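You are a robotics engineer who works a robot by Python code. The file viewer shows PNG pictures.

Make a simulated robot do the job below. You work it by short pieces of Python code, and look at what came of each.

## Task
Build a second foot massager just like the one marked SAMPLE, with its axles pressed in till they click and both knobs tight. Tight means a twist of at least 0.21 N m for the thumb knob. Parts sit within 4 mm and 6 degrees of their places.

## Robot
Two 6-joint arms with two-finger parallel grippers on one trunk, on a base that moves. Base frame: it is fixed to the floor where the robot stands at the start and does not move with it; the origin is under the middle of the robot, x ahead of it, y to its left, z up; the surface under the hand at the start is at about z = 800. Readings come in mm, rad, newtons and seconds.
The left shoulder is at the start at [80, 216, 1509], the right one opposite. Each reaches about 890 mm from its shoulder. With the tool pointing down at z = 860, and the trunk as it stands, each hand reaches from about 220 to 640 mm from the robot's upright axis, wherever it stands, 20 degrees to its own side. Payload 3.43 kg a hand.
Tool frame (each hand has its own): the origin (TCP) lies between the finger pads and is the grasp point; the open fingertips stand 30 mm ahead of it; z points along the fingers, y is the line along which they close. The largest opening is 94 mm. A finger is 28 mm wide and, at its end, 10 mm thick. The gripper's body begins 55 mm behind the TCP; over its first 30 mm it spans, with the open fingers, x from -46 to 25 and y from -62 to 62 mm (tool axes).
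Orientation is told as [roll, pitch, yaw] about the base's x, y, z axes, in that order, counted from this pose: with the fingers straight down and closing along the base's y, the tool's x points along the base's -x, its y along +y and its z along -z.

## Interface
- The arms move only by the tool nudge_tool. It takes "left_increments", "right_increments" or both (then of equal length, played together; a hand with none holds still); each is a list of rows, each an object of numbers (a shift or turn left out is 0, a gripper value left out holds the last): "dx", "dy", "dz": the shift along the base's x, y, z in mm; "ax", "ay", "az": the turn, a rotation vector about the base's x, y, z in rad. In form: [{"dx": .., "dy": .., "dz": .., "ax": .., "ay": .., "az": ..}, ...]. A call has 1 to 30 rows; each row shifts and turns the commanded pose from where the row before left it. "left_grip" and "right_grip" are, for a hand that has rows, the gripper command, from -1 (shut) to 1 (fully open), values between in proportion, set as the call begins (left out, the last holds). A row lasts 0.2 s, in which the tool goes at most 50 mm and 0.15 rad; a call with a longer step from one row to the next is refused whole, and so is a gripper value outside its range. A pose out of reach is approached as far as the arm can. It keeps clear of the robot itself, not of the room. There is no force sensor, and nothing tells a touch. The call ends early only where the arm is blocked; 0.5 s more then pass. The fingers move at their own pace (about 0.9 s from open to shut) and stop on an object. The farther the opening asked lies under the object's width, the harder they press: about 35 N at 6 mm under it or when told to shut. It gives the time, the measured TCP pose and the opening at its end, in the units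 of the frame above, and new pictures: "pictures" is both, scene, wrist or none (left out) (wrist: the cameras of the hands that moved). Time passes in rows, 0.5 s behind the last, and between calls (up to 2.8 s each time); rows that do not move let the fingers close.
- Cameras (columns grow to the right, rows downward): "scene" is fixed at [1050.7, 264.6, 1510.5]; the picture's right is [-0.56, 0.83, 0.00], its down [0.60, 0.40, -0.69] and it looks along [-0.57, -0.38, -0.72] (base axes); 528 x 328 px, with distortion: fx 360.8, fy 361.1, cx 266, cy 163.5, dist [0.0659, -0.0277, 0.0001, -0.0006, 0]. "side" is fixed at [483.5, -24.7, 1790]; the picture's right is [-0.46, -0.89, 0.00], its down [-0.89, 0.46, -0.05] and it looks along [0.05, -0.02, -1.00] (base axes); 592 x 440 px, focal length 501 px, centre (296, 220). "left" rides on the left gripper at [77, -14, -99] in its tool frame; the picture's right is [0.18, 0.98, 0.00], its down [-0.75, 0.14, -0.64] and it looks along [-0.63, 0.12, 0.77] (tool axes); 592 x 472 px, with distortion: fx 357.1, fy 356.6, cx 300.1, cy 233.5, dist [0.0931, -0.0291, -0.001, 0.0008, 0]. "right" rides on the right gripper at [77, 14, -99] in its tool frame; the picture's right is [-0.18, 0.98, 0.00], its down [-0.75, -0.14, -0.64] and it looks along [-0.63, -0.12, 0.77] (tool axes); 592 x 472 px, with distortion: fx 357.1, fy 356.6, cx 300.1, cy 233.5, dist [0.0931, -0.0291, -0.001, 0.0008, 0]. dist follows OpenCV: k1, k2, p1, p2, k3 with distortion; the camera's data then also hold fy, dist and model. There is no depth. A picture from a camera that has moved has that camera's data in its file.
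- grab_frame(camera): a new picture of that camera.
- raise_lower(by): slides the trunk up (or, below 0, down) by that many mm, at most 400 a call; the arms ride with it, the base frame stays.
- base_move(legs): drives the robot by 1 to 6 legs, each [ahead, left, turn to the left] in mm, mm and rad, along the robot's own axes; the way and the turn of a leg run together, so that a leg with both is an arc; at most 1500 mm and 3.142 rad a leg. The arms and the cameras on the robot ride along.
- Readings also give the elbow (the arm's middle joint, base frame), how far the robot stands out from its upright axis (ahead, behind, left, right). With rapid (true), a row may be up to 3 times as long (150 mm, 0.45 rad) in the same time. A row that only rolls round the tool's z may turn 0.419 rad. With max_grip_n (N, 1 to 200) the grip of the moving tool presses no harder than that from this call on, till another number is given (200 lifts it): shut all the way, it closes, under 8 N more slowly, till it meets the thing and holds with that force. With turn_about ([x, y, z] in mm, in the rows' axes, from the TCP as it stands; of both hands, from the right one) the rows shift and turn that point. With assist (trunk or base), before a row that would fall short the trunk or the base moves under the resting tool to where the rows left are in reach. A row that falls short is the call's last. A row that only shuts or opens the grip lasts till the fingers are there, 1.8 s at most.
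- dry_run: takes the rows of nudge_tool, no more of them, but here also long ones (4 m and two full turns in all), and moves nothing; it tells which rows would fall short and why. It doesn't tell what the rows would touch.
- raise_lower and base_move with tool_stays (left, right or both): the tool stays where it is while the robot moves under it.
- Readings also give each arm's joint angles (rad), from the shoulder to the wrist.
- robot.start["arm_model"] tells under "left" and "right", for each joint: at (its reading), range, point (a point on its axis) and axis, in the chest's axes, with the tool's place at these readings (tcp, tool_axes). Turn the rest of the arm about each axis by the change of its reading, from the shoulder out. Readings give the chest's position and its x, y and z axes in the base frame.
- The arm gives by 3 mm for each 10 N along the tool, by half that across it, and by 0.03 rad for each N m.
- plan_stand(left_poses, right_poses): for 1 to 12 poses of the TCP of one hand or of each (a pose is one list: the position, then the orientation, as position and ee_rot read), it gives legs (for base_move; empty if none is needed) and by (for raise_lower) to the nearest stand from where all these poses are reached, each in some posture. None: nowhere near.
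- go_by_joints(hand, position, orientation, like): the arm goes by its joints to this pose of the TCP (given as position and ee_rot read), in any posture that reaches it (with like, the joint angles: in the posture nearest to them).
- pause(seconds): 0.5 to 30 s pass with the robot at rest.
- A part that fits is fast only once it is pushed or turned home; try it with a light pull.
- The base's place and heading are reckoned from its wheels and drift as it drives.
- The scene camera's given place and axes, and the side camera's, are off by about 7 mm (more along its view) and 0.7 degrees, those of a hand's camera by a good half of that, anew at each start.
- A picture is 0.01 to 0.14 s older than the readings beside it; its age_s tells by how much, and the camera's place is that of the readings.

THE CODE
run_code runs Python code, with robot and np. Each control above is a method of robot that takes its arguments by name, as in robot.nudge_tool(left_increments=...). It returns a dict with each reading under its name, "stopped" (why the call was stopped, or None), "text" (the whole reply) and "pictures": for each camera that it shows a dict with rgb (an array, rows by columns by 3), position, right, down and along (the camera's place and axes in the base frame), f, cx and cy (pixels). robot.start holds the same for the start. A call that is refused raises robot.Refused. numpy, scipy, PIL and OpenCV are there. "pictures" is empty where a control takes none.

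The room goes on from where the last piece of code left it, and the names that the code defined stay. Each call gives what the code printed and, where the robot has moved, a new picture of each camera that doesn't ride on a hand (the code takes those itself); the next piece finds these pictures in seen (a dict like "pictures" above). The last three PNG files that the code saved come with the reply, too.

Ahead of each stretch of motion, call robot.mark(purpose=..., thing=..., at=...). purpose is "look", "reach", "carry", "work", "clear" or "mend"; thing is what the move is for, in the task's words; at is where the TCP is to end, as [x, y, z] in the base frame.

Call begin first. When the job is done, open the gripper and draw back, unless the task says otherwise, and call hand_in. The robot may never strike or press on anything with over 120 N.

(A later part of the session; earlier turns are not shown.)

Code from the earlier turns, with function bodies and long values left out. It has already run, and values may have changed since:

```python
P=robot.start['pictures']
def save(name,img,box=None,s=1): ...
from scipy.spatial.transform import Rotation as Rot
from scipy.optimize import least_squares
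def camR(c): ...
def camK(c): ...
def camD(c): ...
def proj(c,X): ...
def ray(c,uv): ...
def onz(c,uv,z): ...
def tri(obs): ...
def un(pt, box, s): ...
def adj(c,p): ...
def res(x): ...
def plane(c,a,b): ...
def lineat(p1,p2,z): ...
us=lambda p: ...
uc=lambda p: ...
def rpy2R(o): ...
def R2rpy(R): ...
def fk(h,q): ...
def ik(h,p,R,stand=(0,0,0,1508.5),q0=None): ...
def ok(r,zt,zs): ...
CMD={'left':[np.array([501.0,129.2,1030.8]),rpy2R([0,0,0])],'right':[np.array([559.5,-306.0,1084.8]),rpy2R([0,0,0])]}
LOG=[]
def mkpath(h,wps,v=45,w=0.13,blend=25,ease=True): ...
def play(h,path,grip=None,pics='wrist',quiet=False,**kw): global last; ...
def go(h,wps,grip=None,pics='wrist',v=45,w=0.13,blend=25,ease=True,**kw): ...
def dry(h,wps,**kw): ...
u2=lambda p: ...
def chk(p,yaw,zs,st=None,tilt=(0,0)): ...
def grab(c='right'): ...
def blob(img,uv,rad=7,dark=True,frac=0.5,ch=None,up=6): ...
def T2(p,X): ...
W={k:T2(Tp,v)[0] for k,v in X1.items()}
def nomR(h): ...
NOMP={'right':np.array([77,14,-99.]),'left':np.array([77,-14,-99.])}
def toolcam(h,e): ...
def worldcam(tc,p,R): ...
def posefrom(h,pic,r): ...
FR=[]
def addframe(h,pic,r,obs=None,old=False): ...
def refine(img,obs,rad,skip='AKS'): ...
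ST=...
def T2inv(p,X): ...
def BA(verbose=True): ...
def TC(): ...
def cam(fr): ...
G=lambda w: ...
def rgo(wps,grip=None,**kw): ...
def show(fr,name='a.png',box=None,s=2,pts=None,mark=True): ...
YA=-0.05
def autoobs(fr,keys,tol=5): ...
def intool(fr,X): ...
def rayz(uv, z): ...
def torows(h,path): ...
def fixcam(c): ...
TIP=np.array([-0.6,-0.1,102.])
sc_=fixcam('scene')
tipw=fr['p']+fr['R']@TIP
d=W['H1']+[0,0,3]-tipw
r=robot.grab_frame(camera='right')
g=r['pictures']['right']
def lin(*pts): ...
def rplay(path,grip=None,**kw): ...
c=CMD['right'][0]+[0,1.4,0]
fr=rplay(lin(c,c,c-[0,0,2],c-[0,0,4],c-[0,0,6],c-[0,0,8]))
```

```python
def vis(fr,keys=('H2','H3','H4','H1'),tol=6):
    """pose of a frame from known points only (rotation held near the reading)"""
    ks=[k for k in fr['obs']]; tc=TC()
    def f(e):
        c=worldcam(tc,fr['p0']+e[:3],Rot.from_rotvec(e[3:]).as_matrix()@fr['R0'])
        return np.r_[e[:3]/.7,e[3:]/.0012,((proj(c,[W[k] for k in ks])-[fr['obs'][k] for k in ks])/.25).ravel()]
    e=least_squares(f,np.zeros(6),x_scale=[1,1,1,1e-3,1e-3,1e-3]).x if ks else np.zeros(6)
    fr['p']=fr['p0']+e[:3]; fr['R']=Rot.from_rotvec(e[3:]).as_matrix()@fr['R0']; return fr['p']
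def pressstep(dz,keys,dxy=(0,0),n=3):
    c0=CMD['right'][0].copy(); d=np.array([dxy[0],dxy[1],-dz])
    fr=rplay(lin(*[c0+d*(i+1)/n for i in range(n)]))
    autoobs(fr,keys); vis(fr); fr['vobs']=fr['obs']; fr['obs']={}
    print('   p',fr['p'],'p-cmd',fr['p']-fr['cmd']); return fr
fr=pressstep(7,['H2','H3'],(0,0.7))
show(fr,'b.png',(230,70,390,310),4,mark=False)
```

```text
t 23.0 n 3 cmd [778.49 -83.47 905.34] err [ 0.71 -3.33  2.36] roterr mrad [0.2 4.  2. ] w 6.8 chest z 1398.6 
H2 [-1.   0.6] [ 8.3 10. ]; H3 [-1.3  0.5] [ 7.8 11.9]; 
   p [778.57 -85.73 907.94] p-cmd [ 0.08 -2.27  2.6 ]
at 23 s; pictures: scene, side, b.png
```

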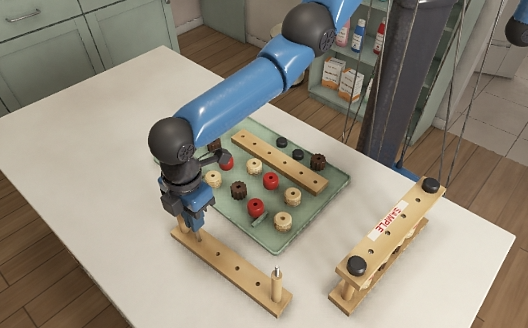

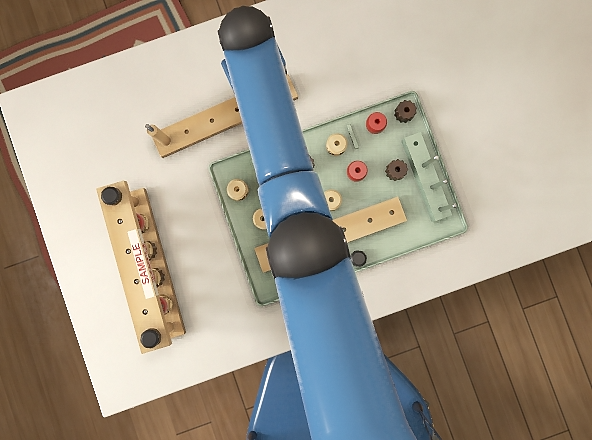

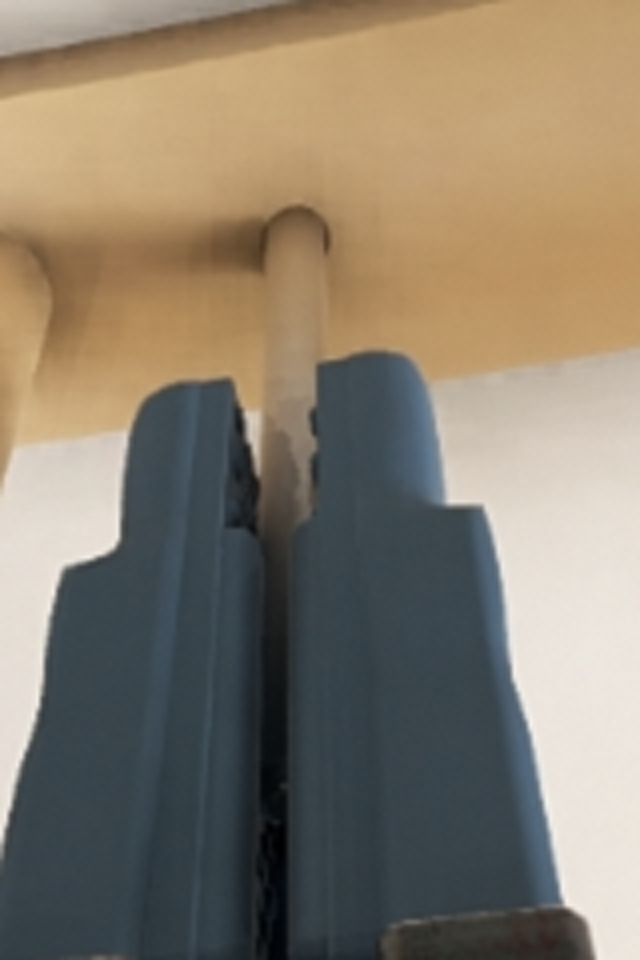

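```python
fr=pressstep(4,['H2','H3'])
a=fr['rgb'][230:300,280:320]
fr2=pressstep(3,['H2','H3'])
save('a.png',np.concatenate([FR[-4]['rgb'][230:300,280:320],FR[-3]['rgb'][230:300,280:320],a,fr2['rgb'][230:300,280:320]],1),None,8)
```

```text
t 23.7 n 3 cmd [778.49 -83.47 901.34] err [ 0.81 -3.23  6.36] roterr mrad [0.2 4.  2. ] w 6.8 chest z 1398.1 
H2 [-0.9  0.8] [ 8.3 10. ]; H3 [-1.2  0.8] [ 7.8 11.9]; 
   p [778.65 -85.69 907.87] p-cmd [ 0.16 -2.22  6.52]
t 24.5 n 3 cmd [778.49 -83.47 898.34] err [ 0.91 -3.23  9.26] roterr mrad [0.05 1.   5.  ] w 6.8 chest z 1398.8 
H2 [-0.2  1.9] [8.3 9.9]; H3 [-0.8  2. ] [ 7.8 11.8]; 
   p [778.76 -85.61 907.73] p-cmd [ 0.27 -2.15  9.39]
at 25 s; pictures: scene, side, a.png
```

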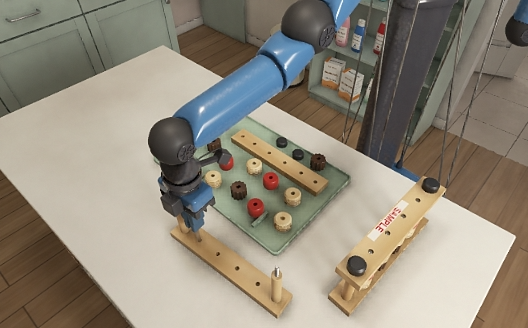

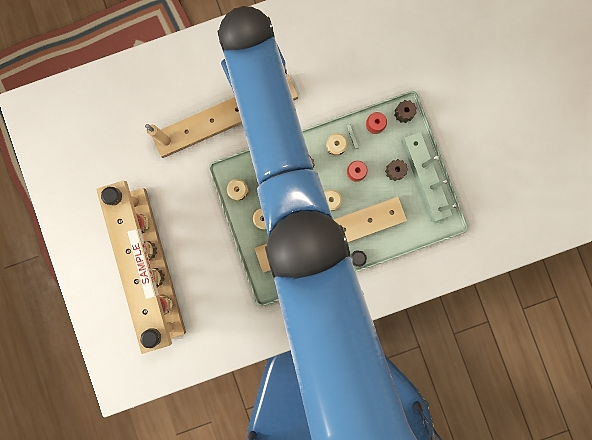

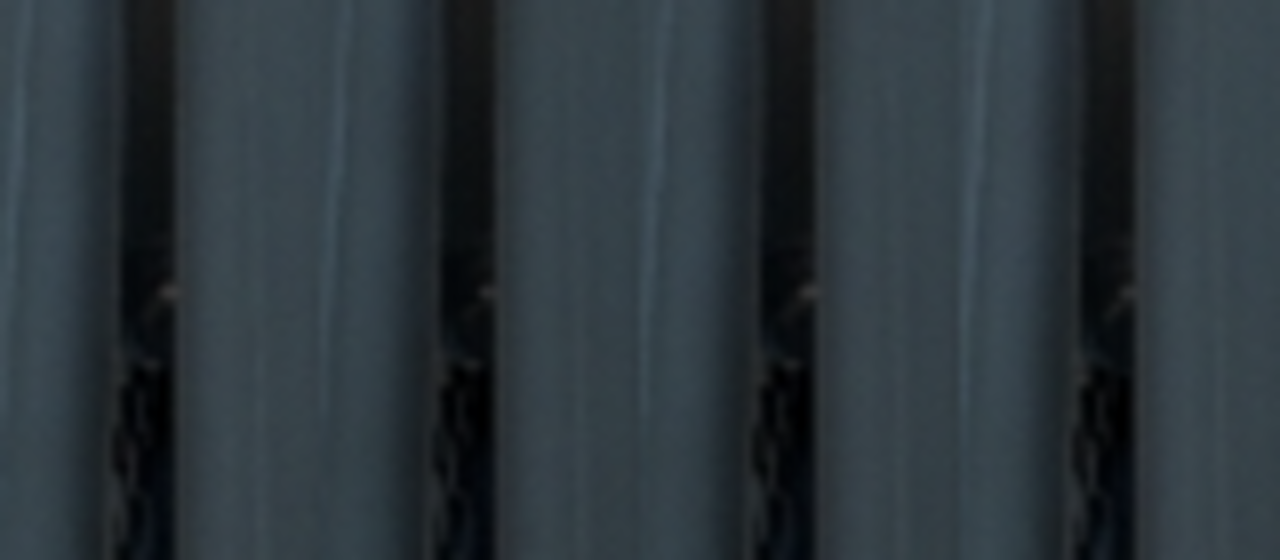

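```python
fh=[f for f in FR if 'S1' in f['obs']][0]
show(fh,'a.png',(160,100,260,280),6,mark=False)
save('b.png',P['left']['rgb'],(480,135,530,185),16)
sd1=LOG[0][3]
side1=robot.grab_frame(camera='side')['pictures']['side']
save('c.png',side1['rgb'],(90,175,200,360),6)
```

```text
at 25 s; pictures: a.png, b.png, c.png
```

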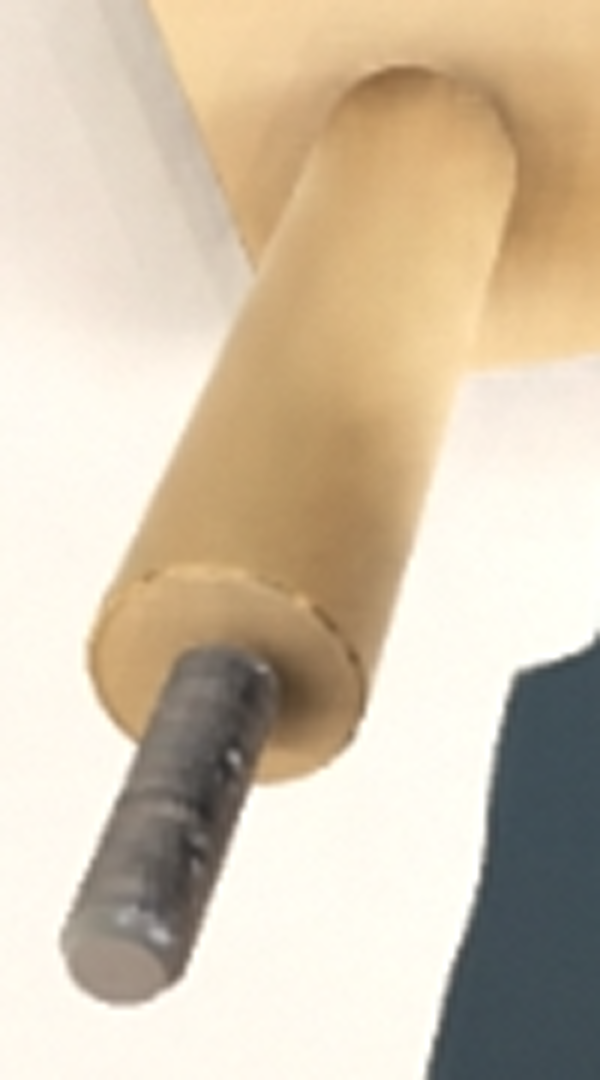

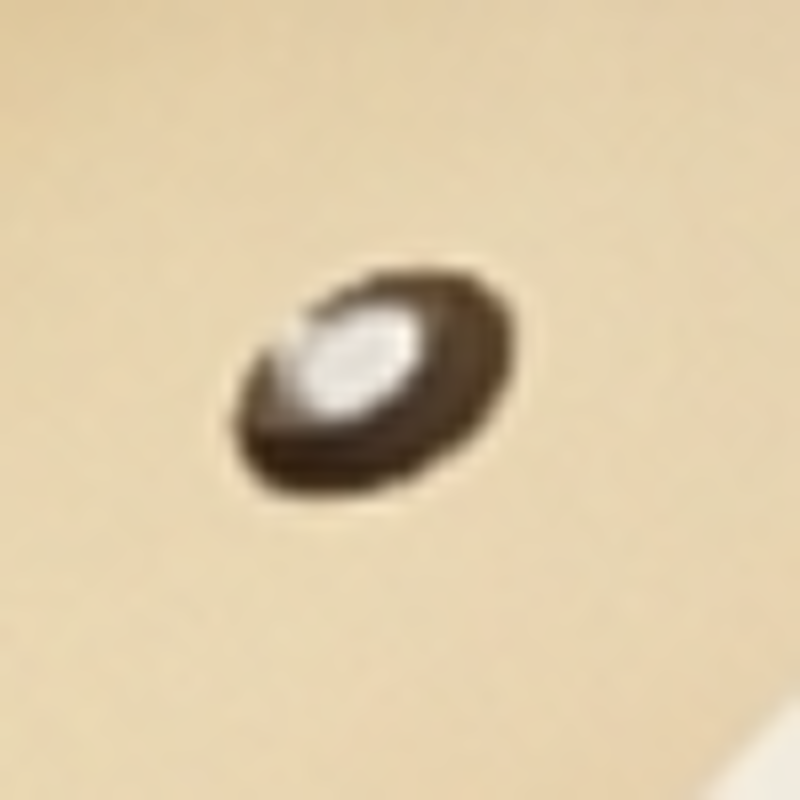

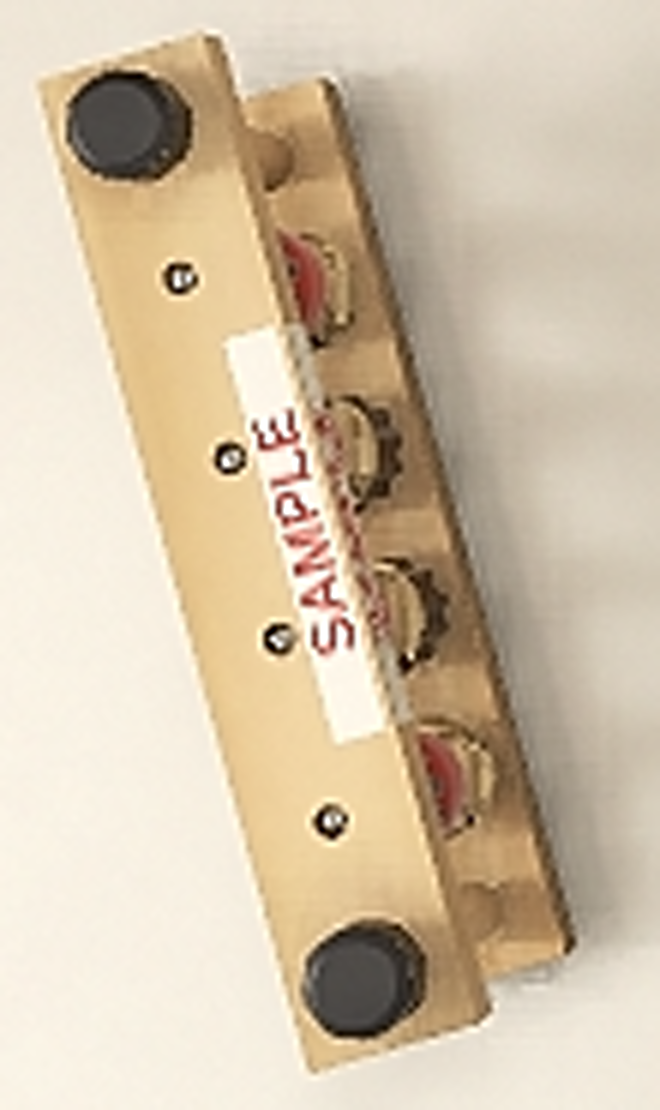

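```python
def onvert(c,uv,xy):
    d=ray(c,uv)[0]; o=c['position']; t=((np.array(xy[:2])-o[:2])@d[:2])/(d[:2]@d[:2]); return o+t*d
c=cam(fh)
print('post top',onvert(c,un((225,675),(160,100),6),W['S1']),'stud top',onvert(c,un((120,970),(160,100),6),W['S1']))
cl=cam(FR[0]); cs=adj(P['scene'],ST['scene']); cd=adj(P['side'],ST['side'])
h1,e=tri([(cl,un((373,383),(480,135),16)),(cs,un((685,245),(320,165),7)),(cd,un((331,820),(90,175),6))]); print('sample hole',h1,e)
h4,e=tri([(cl,un((289,1250),(300,0),4)),(cs,un((356,605),(320,165),7)),(cd,un((181,278),(90,175),6))]); print('sample hole',h4,e,np.linalg.norm(h4-h1))
print('axle top',onvert(cl,un((358,362),(480,135),16),onz(cl,un((373,383),(480,135),16),h1[2])[0]))
ct=onz(cl,un((1057,92),(300,0),4),h1[2])[0]; print('corner top',ct,'bottom',onvert(cl,un((985,66),(300,0),4),ct))
ct=onz(c,u2((365,183)),W['H1'][2])[0]; print('base corner',ct,onvert(c,u2((377,165)),ct))
```

```text
post top [ 776.41 -131.2   908.43] stud top [ 776.69 -130.86  939.07]
sample hole [506.44 257.49 927.91] [array([0.3, 1. ]), array([-0.4,  0.2]), array([0.1, 0.6])]
sample hole [665.58 226.3  927.42] [array([-0.1,  0.3]), array([-0.3,  0.1]), array([-0.1,  0.4])] 162.16771315971988
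axle top [505.76 257.   926.37]
corner top [435.94 245.18 927.91] bottom [435.8  245.19 911.37]
base corner [ 750.92 -150.72  816.58] [ 750.73 -150.84  800.81]
at 25 s; pictures: none, as the robot has not moved
```

```python
robot.mark(purpose='work',thing='first axle: light pull to check the click',at=[778.8,-85.6,910])
fp=FR[-1]
fr=pressstep(-14,['H2','H3'],n=4)
print({k:fr['vobs'][k]-fp['vobs'][k] for k in fr['vobs']})
save('a.png',np.concatenate([fp['rgb'][60:200,170:430],fr['rgb'][60:200,170:430]],0),None,4)
```

```text
t 25.8 n 4 cmd [778.49 -83.47 912.34] err [ 0.71 -4.13 -2.84] roterr mrad [-6.9   2.33  4.01] w 6.8 chest z 1397.8 
H2 [-2.9  2. ] [ 8.4 10. ]; H3 [-3.2  1.8] [ 7.8 11.9]; 
   p [778.39 -85.31 909.56] p-cmd [-0.1  -1.85 -2.78]
{'H2': array([-0.33, -0.1 ]), 'H3': array([-0.6 , -0.13])}
at 26 s; pictures: scene, side, a.png
```

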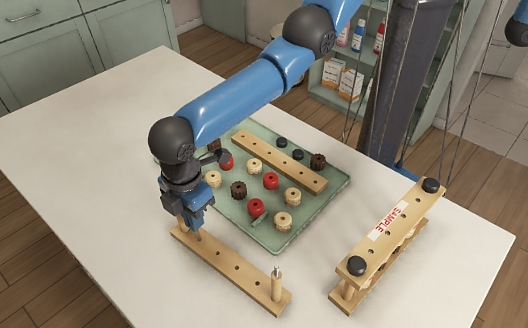

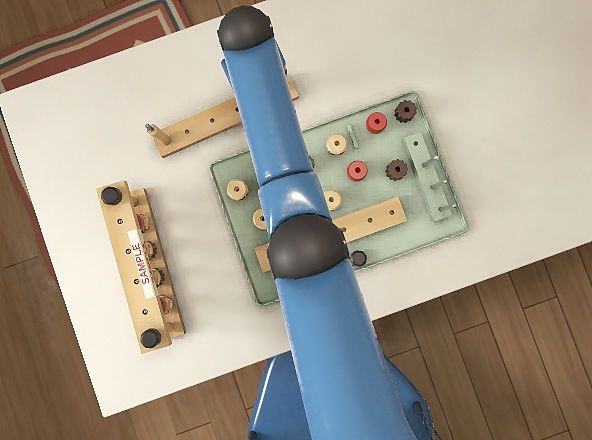

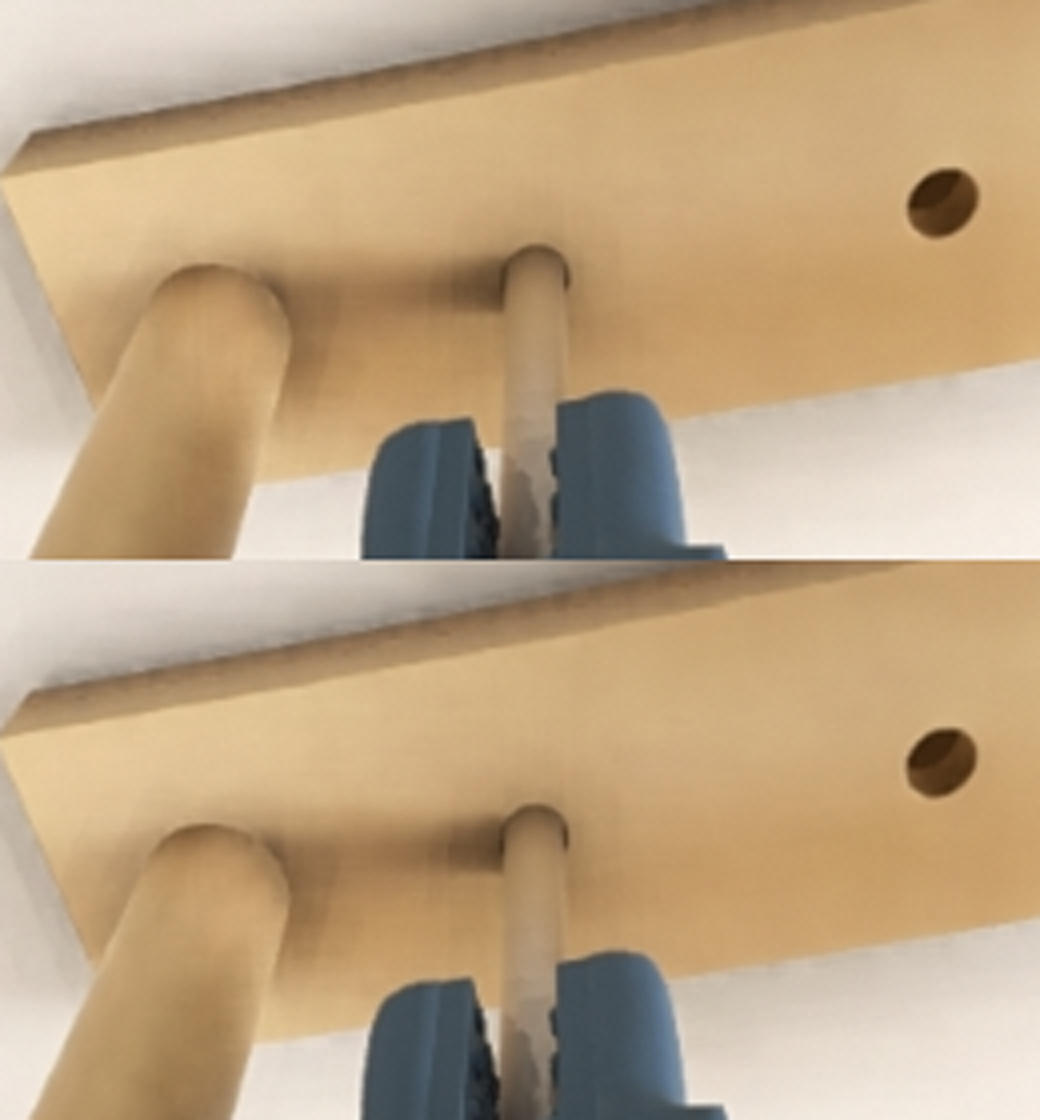

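```python
CMD['right'][0]=CMD['right'][0]+[0,-1.8,-1.3]
def release_axle_and_reach(nxt,zdown):
    c=CMD['right'][0].copy(); c[2]=zdown
    rplay(lin(c),quiet=True)
    robot.mark(purpose='clear',thing='axle',at=[c[0]-50,c[1],960])
    rplay(lin(c,c),grip=22,quiet=True)
c=CMD['right'][0].copy()
release_axle_and_reach('A2',907.3)
print(last['right_gripper_width'],last['right_position'])
A=W['A2']
robot.mark(purpose='reach',thing='second axle',at=[A[0],A[1],905])
wp=[((c[0]-45,c[1]-2,950),None),((A[0]+25,A[1]+25,966),None),((A[0],A[1],960),None),((A[0],A[1],905),None)]
fr=rgo(wp,v=40,blend=10)
show(fr)
```

```text
21.6 [779.0, -86.8, 906.5]
t 30.1 n 12 cmd [ 517.27 -305.01  905.  ] err [ 7.43 -7.19 35.  ] roterr mrad [-28.91 -18.66   5.72] w 21.6 chest z 1397.9 STOP stopped in row 12 (right hand): the arm was blocked; the commanded pose is now the measured one
t: 30.1
left_position: [-221.2, 593.5, 903.0]
left_ee_rot: [0.004, 0.003, 0.128]
left_gripper_width: 93.9
left_joint angles: [1.073, -0.157, 0.0, 2.07, 0.002, -1.911, -1.773]
left_elbow: [-126.5, 300.7, 1036.4]
right_position: [524.7, -312.2, 940.0]
right_ee_rot: [-0.028, -0.02, -0.044]
right_gripper_width: 21.6
right_joint angles: [1.614, 0.344, 0.0, 1.595, -0.009, -1.899, -0.744]
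right_elbow: [298.8, -81.5, 1071.8]
right joints allow a turn about the tool's z of: [3.665, -2.269]
trunk travel left (down, up): [-732.0, 108.0]
robot x, y, heading: [-24.7, 115.3, 0.824]
stands out: [305.0, 379.0, 526.0, 743.0]
chest position: [-20.6, 110.9, 1397.9]
chest axes: [[0.6764, 0.7365, 0.0], [-0.7365, 0.6764, 0.0059], [0.0043, -0.0039, 1.0]]
stopped in row 12 (right hand): the arm was blocked; the commanded pose is now the measured one
Traceback (most recent call last):
  File "code34", line 14, in <module>
    fr=rgo(wp,v=40,blend=10)
  File "code20", line 4, in rgo
    r=go('right',wps,None if grip is None else G(grip),**kw); fr=addframe('right',r['pictures']['right'],r); return fr
  File "code10", line 45, in go
    return play(h,mkpath(h,wps,v,w,blend,ease),grip,pics,**kw)
  File "code10", line 42, in play
    if r['stopped']: print(r['text']); raise RuntimeError('stopped')
                                       ^^^^^^^^^^^^^^^^^^^^^^^^^^^^^
RuntimeError: stopped
at 30 s; pictures: scene, side
```

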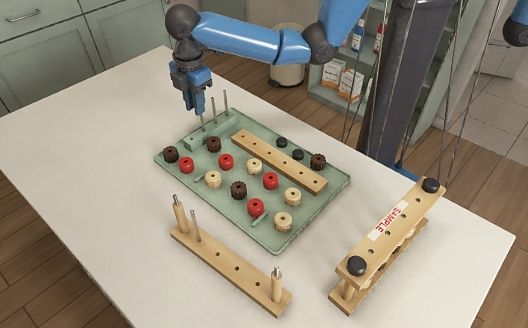

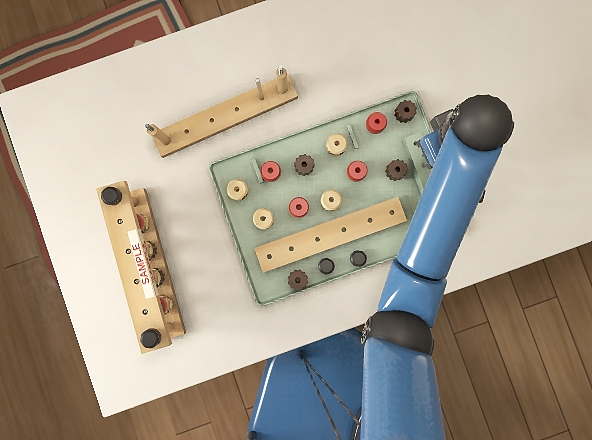

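```python
path=mkpath.__defaults__
g0=last['pictures'].get('right'); g1=grab()
print(g0['position'] if g0 else None,g1['position'])
ims=[g0['rgb'],g1['rgb']] if g0 else [g1['rgb']]
save('a.png',np.concatenate([i[0:340,180:440] for i in ims],1),None,2.6)
save('b.png',seen['scene']['rgb'],(150,60,260,170),8)
sv=CMD['right'][0].copy(); CMD['right'][0]=np.array([c[0],c[1],907.3])
for p,_ in mkpath('right',wp,40,.13,10): print(p)
CMD['right'][0]=sv
```

```text
[ 445.9 -289.6 1037.3] [ 439.1 -280.9 1043.9]
[763.09 -85.95 921.92]
[735.12 -88.41 947.36]
[ 707.88 -113.09  952.14]
[ 680.72 -140.46  954.42]
[ 653.56 -167.83  956.69]
[ 626.4  -195.21  958.96]
[ 599.24 -222.58  961.23]
[ 572.09 -249.96  963.51]
[ 544.94 -277.32  965.5 ]
[ 519.6  -302.68  958.23]
[ 517.27 -305.01  922.38]
[ 517.27 -305.01  905.  ]
at 30 s; pictures: a.png, b.png
```

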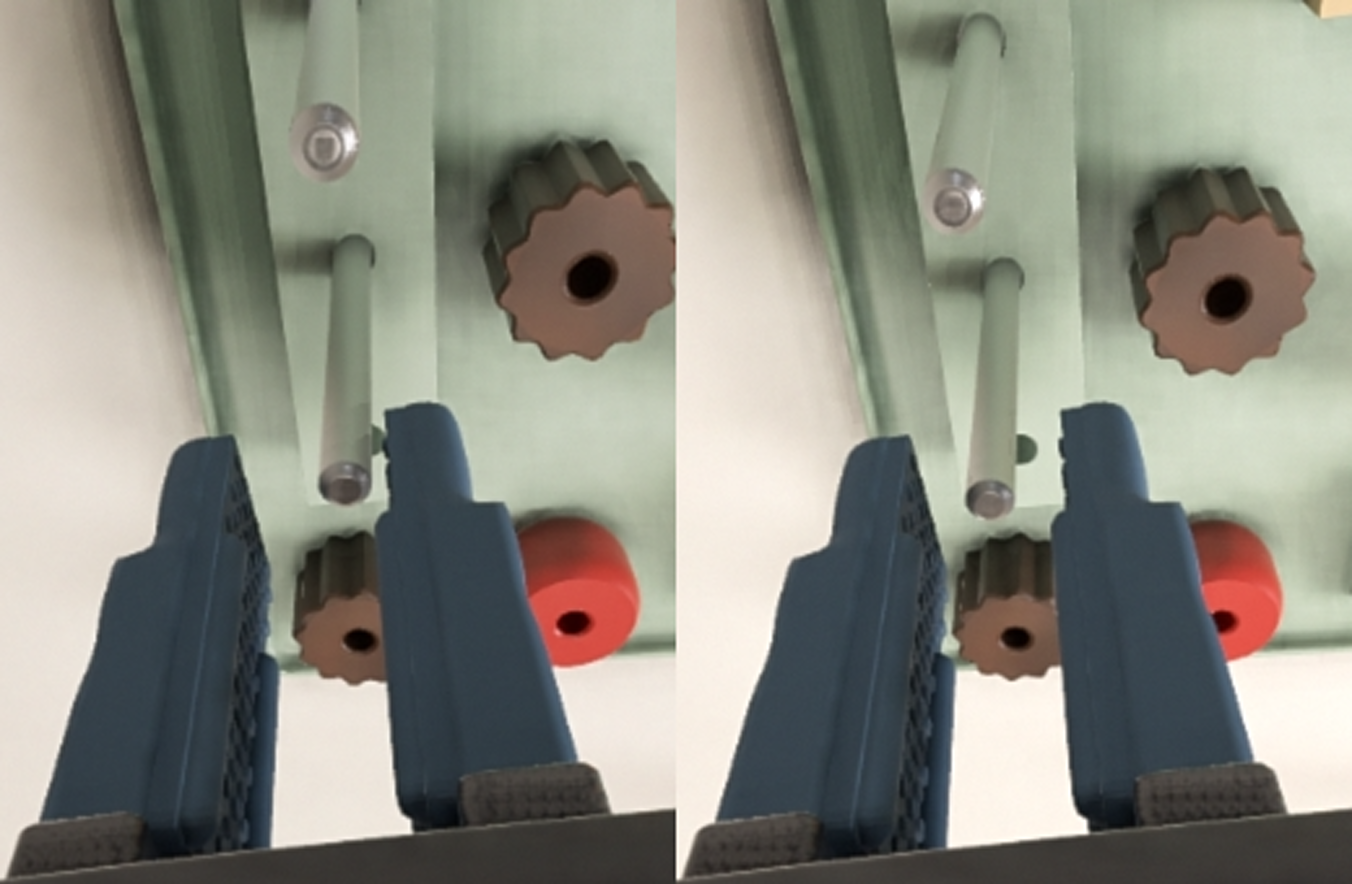

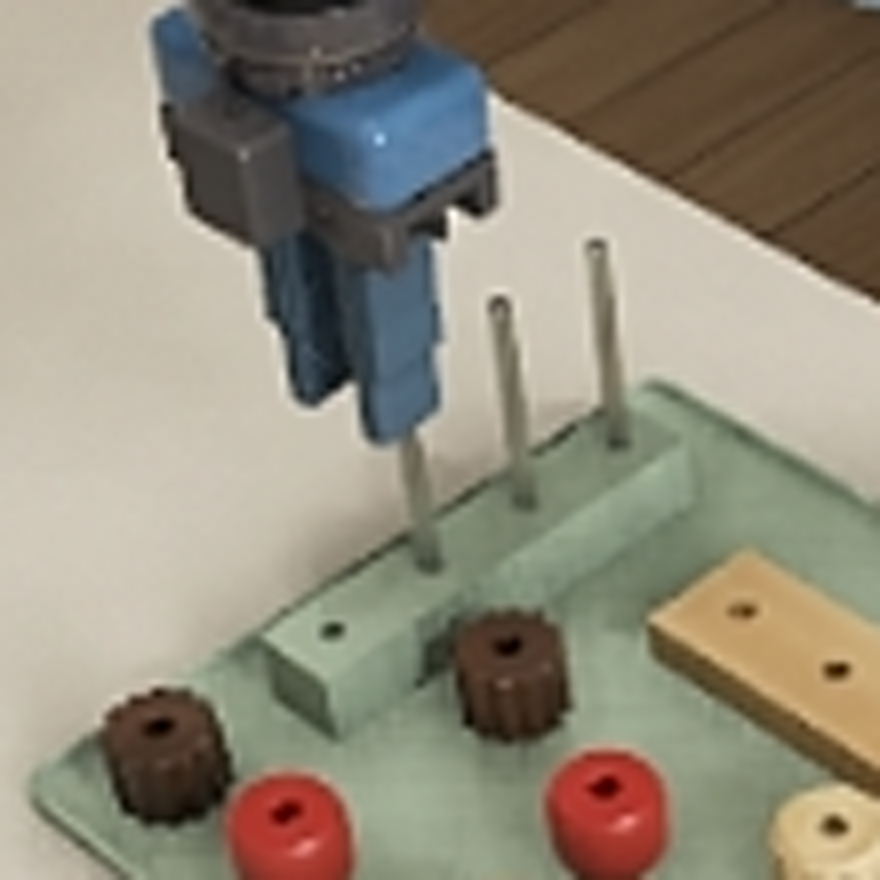

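```python
r=robot.pause(seconds=0.5); print(r['text'])
g=grab(); 
CMD['right']=[np.array(r['right_position']),rpy2R(r['right_ee_rot'])]
fr=addframe('right',g,r); print(fr['p'],R2rpy(fr['R'])*1000,fr['d'])
autoobs(fr,['Ba','Bb','Rb','Ca'],tol=10)
show(fr)
```

```text
t: 30.9
left_position: [-226.4, 597.1, 900.0]
left_ee_rot: [-0.001, -0.004, 0.128]
left_gripper_width: 93.9
left_joint angles: [1.073, -0.157, 0.0, 2.066, 0.002, -1.909, -1.773]
left_elbow: [-123.6, 302.1, 1032.4]
right_position: [520.1, -306.6, 945.0]
right_ee_rot: [-0.033, -0.025, -0.043]
right_gripper_width: 21.6
right_joint angles: [1.614, 0.344, 0.0, 1.593, -0.007, -1.899, -0.744]
right_elbow: [296.8, -80.9, 1071.2]
trunk travel left (down, up): [-732.0, 108.0]
robot x, y, heading: [-26.2, 115.2, 0.831]
stands out: [305.0, 379.0, 532.0, 737.0]
chest position: [-27.2, 117.3, 1398.7]
chest axes: [[0.676, 0.7369, 0.0], [-0.7369, 0.676, -0.0007], [-0.0005, 0.0005, 1.0]]
[ 520.41 -305.89  945.52] [-32.04 -24.92 -43.22] (array([-0.58,  1.41, -1.08]), array([-1.9 ,  0.17,  0.43]))
Ba [-0.2  0.7] [ 6.9 10.1]; Bb [-0.5  0.1] [10.  11.5]; Rb [ 0.3 -0.1] [ 8.3 12.3]; Ca [0.4 0.1] [ 7.  11.2];
at 31 s; pictures: scene, side, a.png
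```

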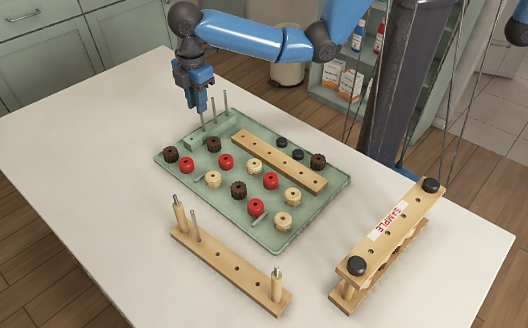

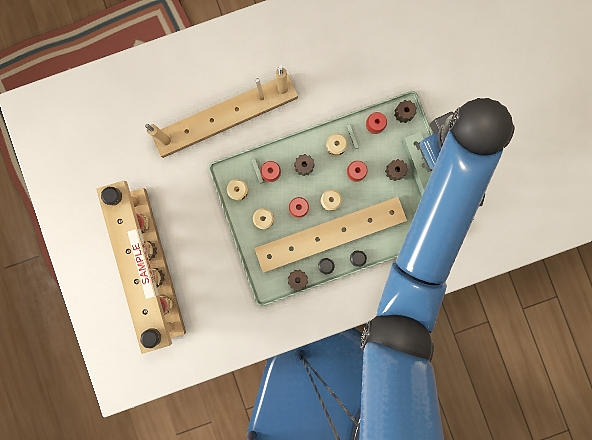

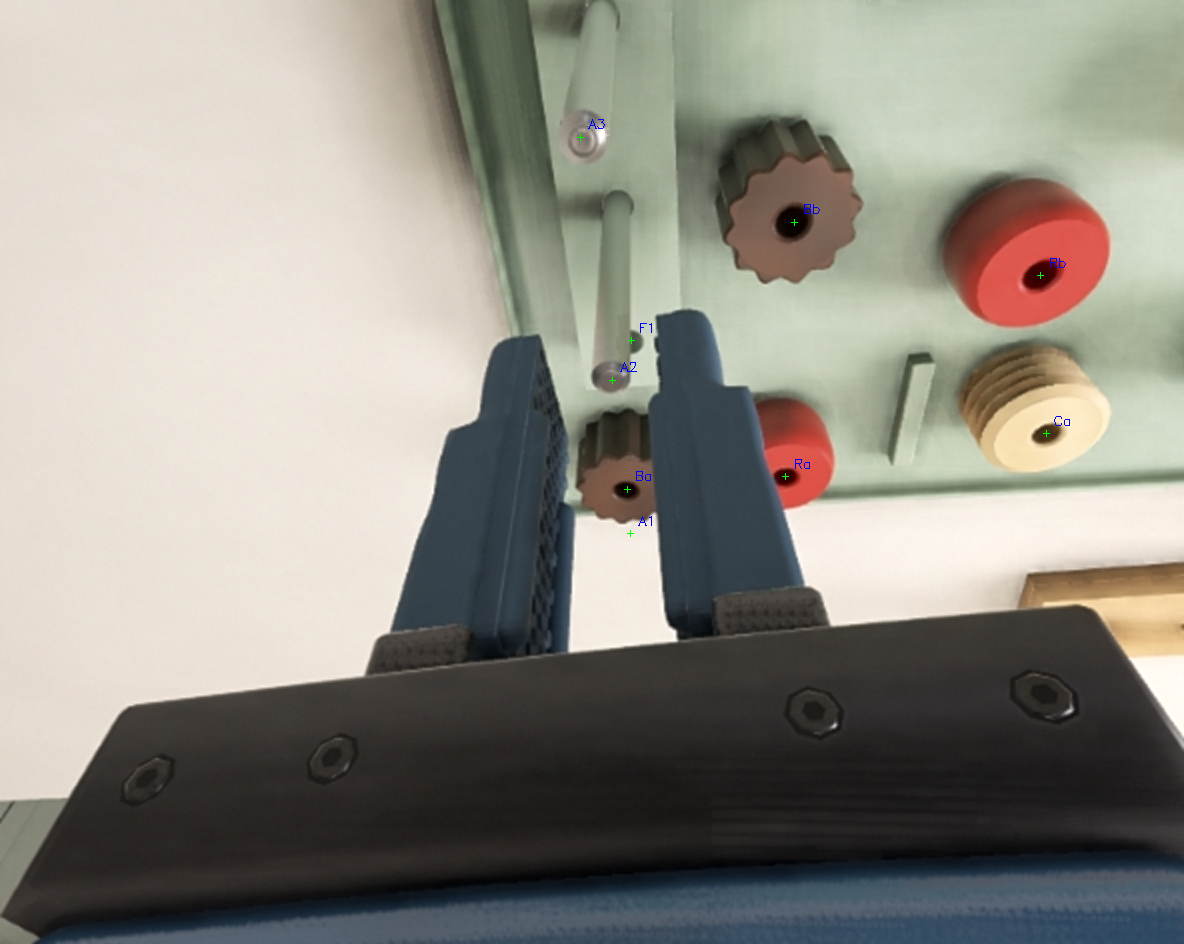

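```python
for h,c_,o,r in LOG:
    print(h,r['t'],c_.round(1),r[h+'_position'],r['chest position'],r['chest axes'][2],r['trunk travel left (down, up)'])
for p in [(572,-250,963.5),(545,-277.3,965.5),(519.6,-302.7,958.2),(517.3,-305,922)]:
    print(chk(p,-0.05,1398,st=np.array([-27,117,0.8284])))
```

```text
left 2.7 [ 220.  470. 1010.] [220.0, 471.9, 1010.1] [0.3, 0.9, 1508.3] [0.0002, 0.0001, 1.0] [-840.0, 0.0]
right 15.7 [ 561.7 -310.2  905. ] [563.8, -312.3, 904.2] [-26.9, 116.8, 1399.0] [0.0002, -0.0002, 1.0] [-730.0, 110.0]
right 16.8 [ 560.2 -309.4  905. ] [563.2, -310.9, 904.1] [-27.0, 117.1, 1399.0] [0.0001, 0.0, 1.0] [-730.0, 110.0]
right 19.7 [776.  -84.5 936. ] [775.6, -82.6, 938.2] [-27.1, 117.1, 1399.0] [-0.0001, -0.0001, 1.0] [-730.0, 110.0]
right 20.7 [778.5 -85.6 920.3] [777.7, -87.7, 917.8] [-26.6, 117.1, 1399.0] [0.0003, 0.0, 1.0] [-730.0, 110.0]
right 22.2 [778.5 -84.2 912.3] [779.1, -88.3, 910.9] [-26.7, 117.3, 1399.0] [0.0003, 0.0001, 1.0] [-730.0, 110.0]
right 23.0 [778.5 -83.5 905.3] [779.2, -86.8, 907.7] [-27.8, 116.4, 1398.6] [-0.001, 0.0005, 1.0] [-730.0, 110.0]
right 23.7 [778.5 -83.5 901.3] [779.3, -86.7, 907.7] [-30.3, 116.9, 1398.1] [-0.0024, 0.0005, 1.0] [-730.0, 110.0]
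right 24.5 [778.5 -83.5 898.3] [779.4, -86.7, 907.6] [-31.2, 117.2, 1398.8] [-0.0032, 0.0007, 1.0] [-730.0, 110.0]
right 25.8 [778.5 -83.5 912.3] [779.2, -87.6, 909.5] [-26.1, 117.5, 1397.8] [0.0007, -0.0001, 1.0] [-730.0, 110.0]
right 26.4 [778.5 -85.3 907.3] [781.0, -87.6, 908.1] [-27.8, 116.8, 1398.1] [-0.0003, 0.0001, 1.0] [-730.0, 110.0]
right 27.1 [778.5 -85.3 907.3] [779.0, -86.8, 906.5] [-26.8, 116.9, 1398.6] [0.0002, 0.0001, 1.0] [-730.0, 110.0]
right 30.1 [ 517.3 -305.   905. ] [524.7, -312.2, 940.0] [-20.6, 110.9, 1397.9] [0.0043, -0.0039, 1.0] [-732.0, 108.0]
(array([ 1.46,  0.39,  0.  ,  1.59, -0.  , -1.98, -0.58]), np.float64(0.0), array([ 324.,  -70., 1076.]))
(array([ 1.54,  0.38,  0.  ,  1.61, -0.  , -1.99, -0.66]), np.float64(0.0), array([ 313.,  -79., 1075.]))
(array([ 1.61,  0.37,  0.  ,  1.61, -0.  , -1.97, -0.73]), np.float64(0.0), array([ 302.,  -86., 1073.]))
(array([ 1.62,  0.34,  0.  ,  1.52, -0.  , -1.87, -0.74]), np.float64(0.0), array([ 296.,  -82., 1069.]))
at 31 s; pictures: none, as the robot has not moved
```

```python
def seg(p,o=None,v=200,tr=0.6,gap=0.0,w=0.65):
    """one stroke: to p (and orientation o); gap = pause in ramp times before the NEXT stroke starts"""
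    return dict(p=np.array(p,float),o=o,v=v,tr=tr,gap=gap,w=w)
def flow(segs,h='right',lead=0):
    p0,Ro=CMD[h]; p=p0; R=Ro; t=lead*0.2; S=[]
    for s in segs:
        R1=R if s['o'] is None else rpy2R(s['o'])
        d=s['p']-p; a=Rot.from_matrix(R1@R.T).as_rotvec()
        T=max(np.linalg.norm(d)/s['v'],np.linalg.norm(a)/s['w'],0.2)
        S.append((t,T,s['tr'],d,a)); t+=T+s['gap']*s['tr']; p=s['p']; R=R1
    end=max(t0+T+tr for t0,T,tr,_,_ in S); n=int(np.ceil(end/0.2-0.25)); out=[]
    for i in range(1,n+1):
        tt=end*i/n; q=p0.copy(); Q=Ro
        for t0,T,tr,d,a in S:
            u=np.clip((tt-t0-np.linspace(0,tr,21))/T,0,1).mean(); q=q+u*d; Q=Rot.from_rotvec(u*a).as_matrix()@Q
        out.append((q,Q))
    return out
def check(path,h='right'):
    rows=torows(h,path)
    mx=max(np.linalg.norm([r['dx'],r['dy'],r['dz']]) for r in rows); ma=max(np.linalg.norm([r['ax'],r['ay'],r['az']]) for r in rows)
    txt=robot.dry_run(**{h+'_increments':rows})['text']
    assert len(rows)<=30 and mx<=50 and txt.startswith('every row'),(len(rows),mx,ma,txt)
    return path
def move(segs,grip=None,lead=0,**kw): return rplay(check(flow(segs,lead=lead)),grip,**kw)
fr['obs'].update(A2=np.array(u2((611,380))),A3=np.array(u2((583,141))))
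BA()
CMD['right']=[fr['p'].copy(),fr['R'].copy()]
A=W['A2']; print(A,W['A3'],W['A4'])
robot.mark(purpose='mend',thing='second axle: level the hand after the stop and reach down',at=[A[0],A[1],905])
fr=move([seg((A[0],A[1],905),(0,0,YA),v=60,tr=.4)],grip=30)
autoobs(fr,['Bb','Rb','Ca'])
show(fr,'a.png',(220,0,480,300),3.5)
```

```text
rms 0.46 right mount [ 3.94 -0.06  2.41  5.42  1.24 -5.24] sd [0.4  0.2  1.19 1.12 1.78 1.13] g [ 13.46  29.27  23.78 -62.94  39.03  21.44  -0.02]
outliers []
[ 517.22 -305.08  921.52] [ 472.73 -299.89  921.56] [ 428.3  -294.47  921.53]
t 32.5 n 6 cmd [ 517.22 -305.08  905.  ] err [ 1.08 -0.62 -1.4 ] roterr mrad [-3.    0.16 -4.  ] w 29.9 chest z 1397.1 
Bb [0.7 0.5] [ 9.2 11.1]; Rb [1.2 0.4] [ 7.6 12.4]; Ca [1.2 0.4] [ 6.3 11.3];
at 33 s; pictures: scene, side, a.png
```

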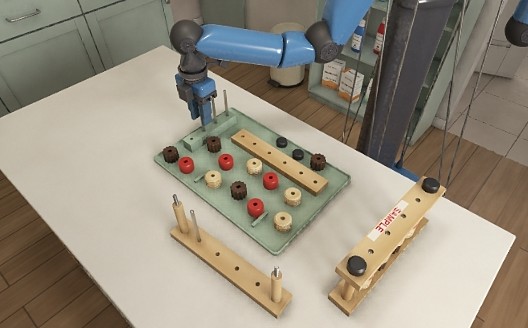

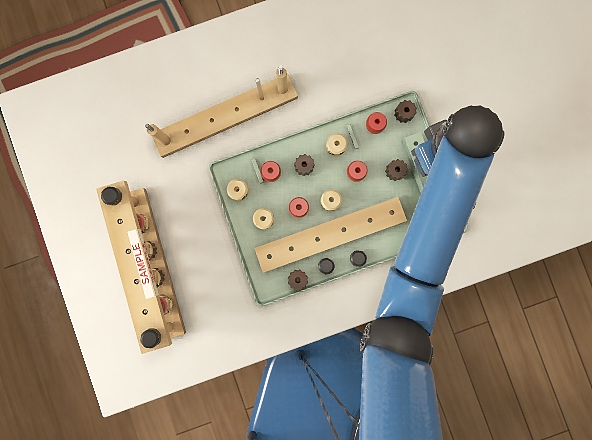

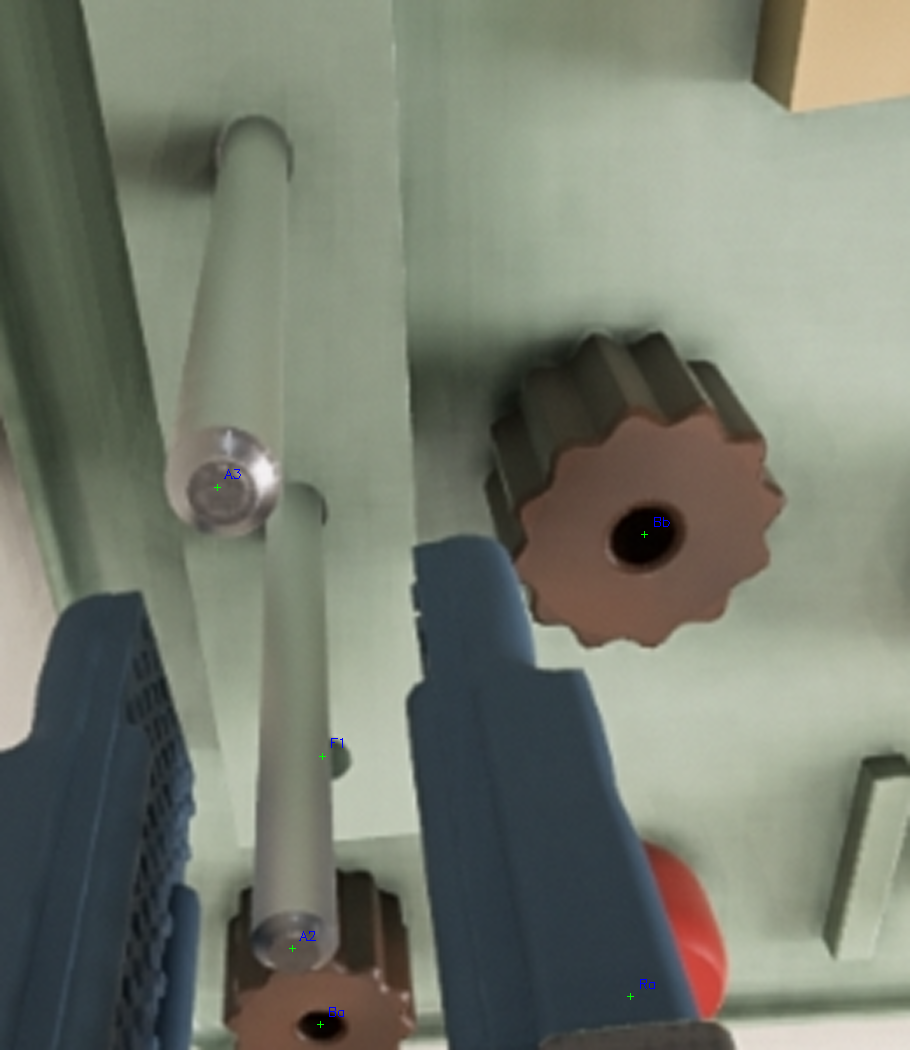

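```python
b=(220,0)
fr['obs'].update(A2=np.array(un((295,951),b,3.5)),A3=np.array(un((222,493),b,3.5)))
BA(False); print(intool(fr,W['A2']),W['A3'])
def grab_axle(Ak,fr,Hk,name,lift=960,tilt=None):
    global TIP
    t=intool(fr,W[Ak]); c=CMD['right'][0]+fr['R']@np.array([t[0],t[1],0])*0.8
    fg=rplay(lin(c,c,c),grip=0)
    H=W[Hk]; robot.mark(purpose='carry',thing=name,at=[H[0],H[1],908])
    sg=[seg((c[0],c[1],lift),v=120,tr=.4,gap=0.5),seg((H[0]-40,H[1]-12,960),tr=.8,gap=-0.1),seg((H[0],H[1],929),v=100,tr=.6)]
    f2=move(sg); return fg,f2
fg,fr=grab_axle('A2',fr,'H2','second axle')
autoobs(fg,['Bb','Rb','Ca']); vis(fg); print('axle in tool',intool(fg,W['A2']))
```

```text
[  0.41  -0.01 -17.76] [ 472.87 -299.83  921.69]
t 33.9 n 3 cmd [ 516.9  -305.07  905.  ] err [ 1.1  -0.13 -1.5 ] roterr mrad [ 3.15  2.84 -3.  ] w 6.8 chest z 1397.1 
t 37.7 n 17 cmd [781.28 -31.78 929.  ] err [ 5.12 -5.82 -0.2 ] roterr mrad [ 3.15  2.84 -3.  ] w 6.8 chest z 1397.1 
Bb [ 0.1 -0.7] [ 9.2 11. ]; Rb [ 0.  -0.6] [ 7.6 12.2]; Ca [ 0.3 -0.5] [ 6.1 11.3]; 
axle in tool [  0.32  -0.39 -18.01]
at 38 s; pictures: scene, side
```

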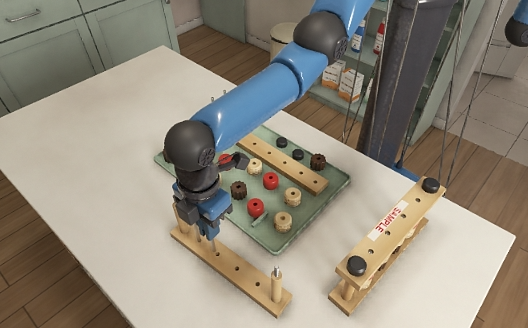

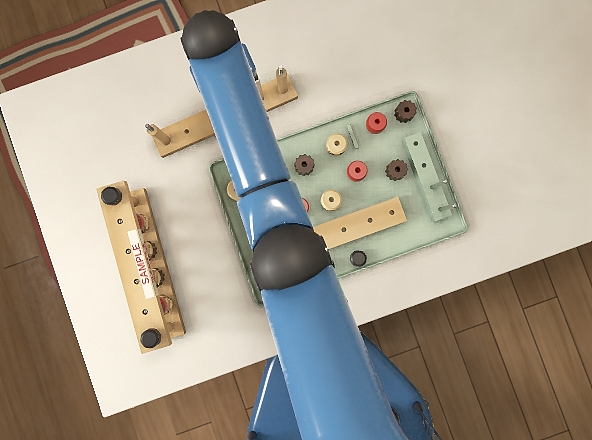

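```python
def settle(fr):
    """replace the frame's picture by one at rest (pose from the camera data and the old reading's mean offset)"""
    g=grab(); U,_,Vt=np.linalg.svd(camR(g).T@nomR('right')); R2=U@Vt; p2=g['position']-R2@NOMP['right']
    f=dict(fr); f['rgb']=g['rgb']; f['obs']={}; f.pop('e',None)
    db=np.mean([x['d'][0] for x in FR if x['h']=='right' and not x['old']],0); dr=np.mean([x['d'][1] for x in FR if x['h']=='right' and not x['old']],0)/1000
    f['R0']=f['R']=R2@Rot.from_rotvec(-dr/2).as_matrix(); f['p0']=f['p']=g['position']-f['R0']@NOMP['right']-f['R0']@db/2
    print('settled by',f['p0']-fr['p0']); return f
print(np.array([np.r_[x['d'][0],x['d'][1]] for x in FR if x['h']=='right']).round(1))
fs=settle(fr)
for f_ in (fr,fs):
    autoobs(f_,['H3','H4'],tol=8)
show(fs,'a.png'); show(fs,'b.png',(250,70,370,190),8)
```

```text
[[ 0.6  0.6  0.9  0.4  1.4 -0.7]
 [ 0.1  2.3 -0.7  0.3  0.6 -4.2]
 [ 0.9  1.2 -0.6  0.8 -0.  -3. ]
 [ 0.7  2.2 -0.6 -0.3 -1.4 -1.1]
 [ 1.6  0.8 -0.1  0.3 -1.3 -1.8]
 [ 0.8 -0.3 -1.7 -1.  -0.4 -2.7]
 [-1.4  0.9 -1.  -1.2  0.1 -3. ]
 [-0.3  2.   0.5  0.6  0.6  1.2]
 [ 0.9  1.2 -0.3 -1.9 -1.2 -4.4]
 [ 0.8  1.1 -0.3 -1.1 -0.3 -4.6]
 [-0.4  1.9 -0.3 -0.2 -0.3 -0.2]
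 [ 0.7  1.7 -0.7 -2.   2.7  0.2]
 [ 1.   3.2 -0.1 -1.6 -0.4 -2.7]
 [-0.5  1.4  0.4 -3.   1.3 -1.3]
 [-0.6  1.4 -1.1 -1.9  0.2  0.4]
 [ 1.1  1.7 -1.  -0.9 -2.4 -3. ]
 [ 1.5  1.3  0.2 -0.1 -0.5 -1.1]
 [ 1.7  1.4  0.4 -1.4  0.4 -0. ]]
settled by [-0.66 -0.04 -0.44]
H3 [0.1 2.9] [ 8.4 10.3]; H4 [-0.9  2.9] [ 8. 12.]; 
H3 [-0.2  1.5] [ 8.4 10.3]; H4 [-1.1  1.5] [ 8. 12.];
at 38 s; pictures: a.png, b.png
```

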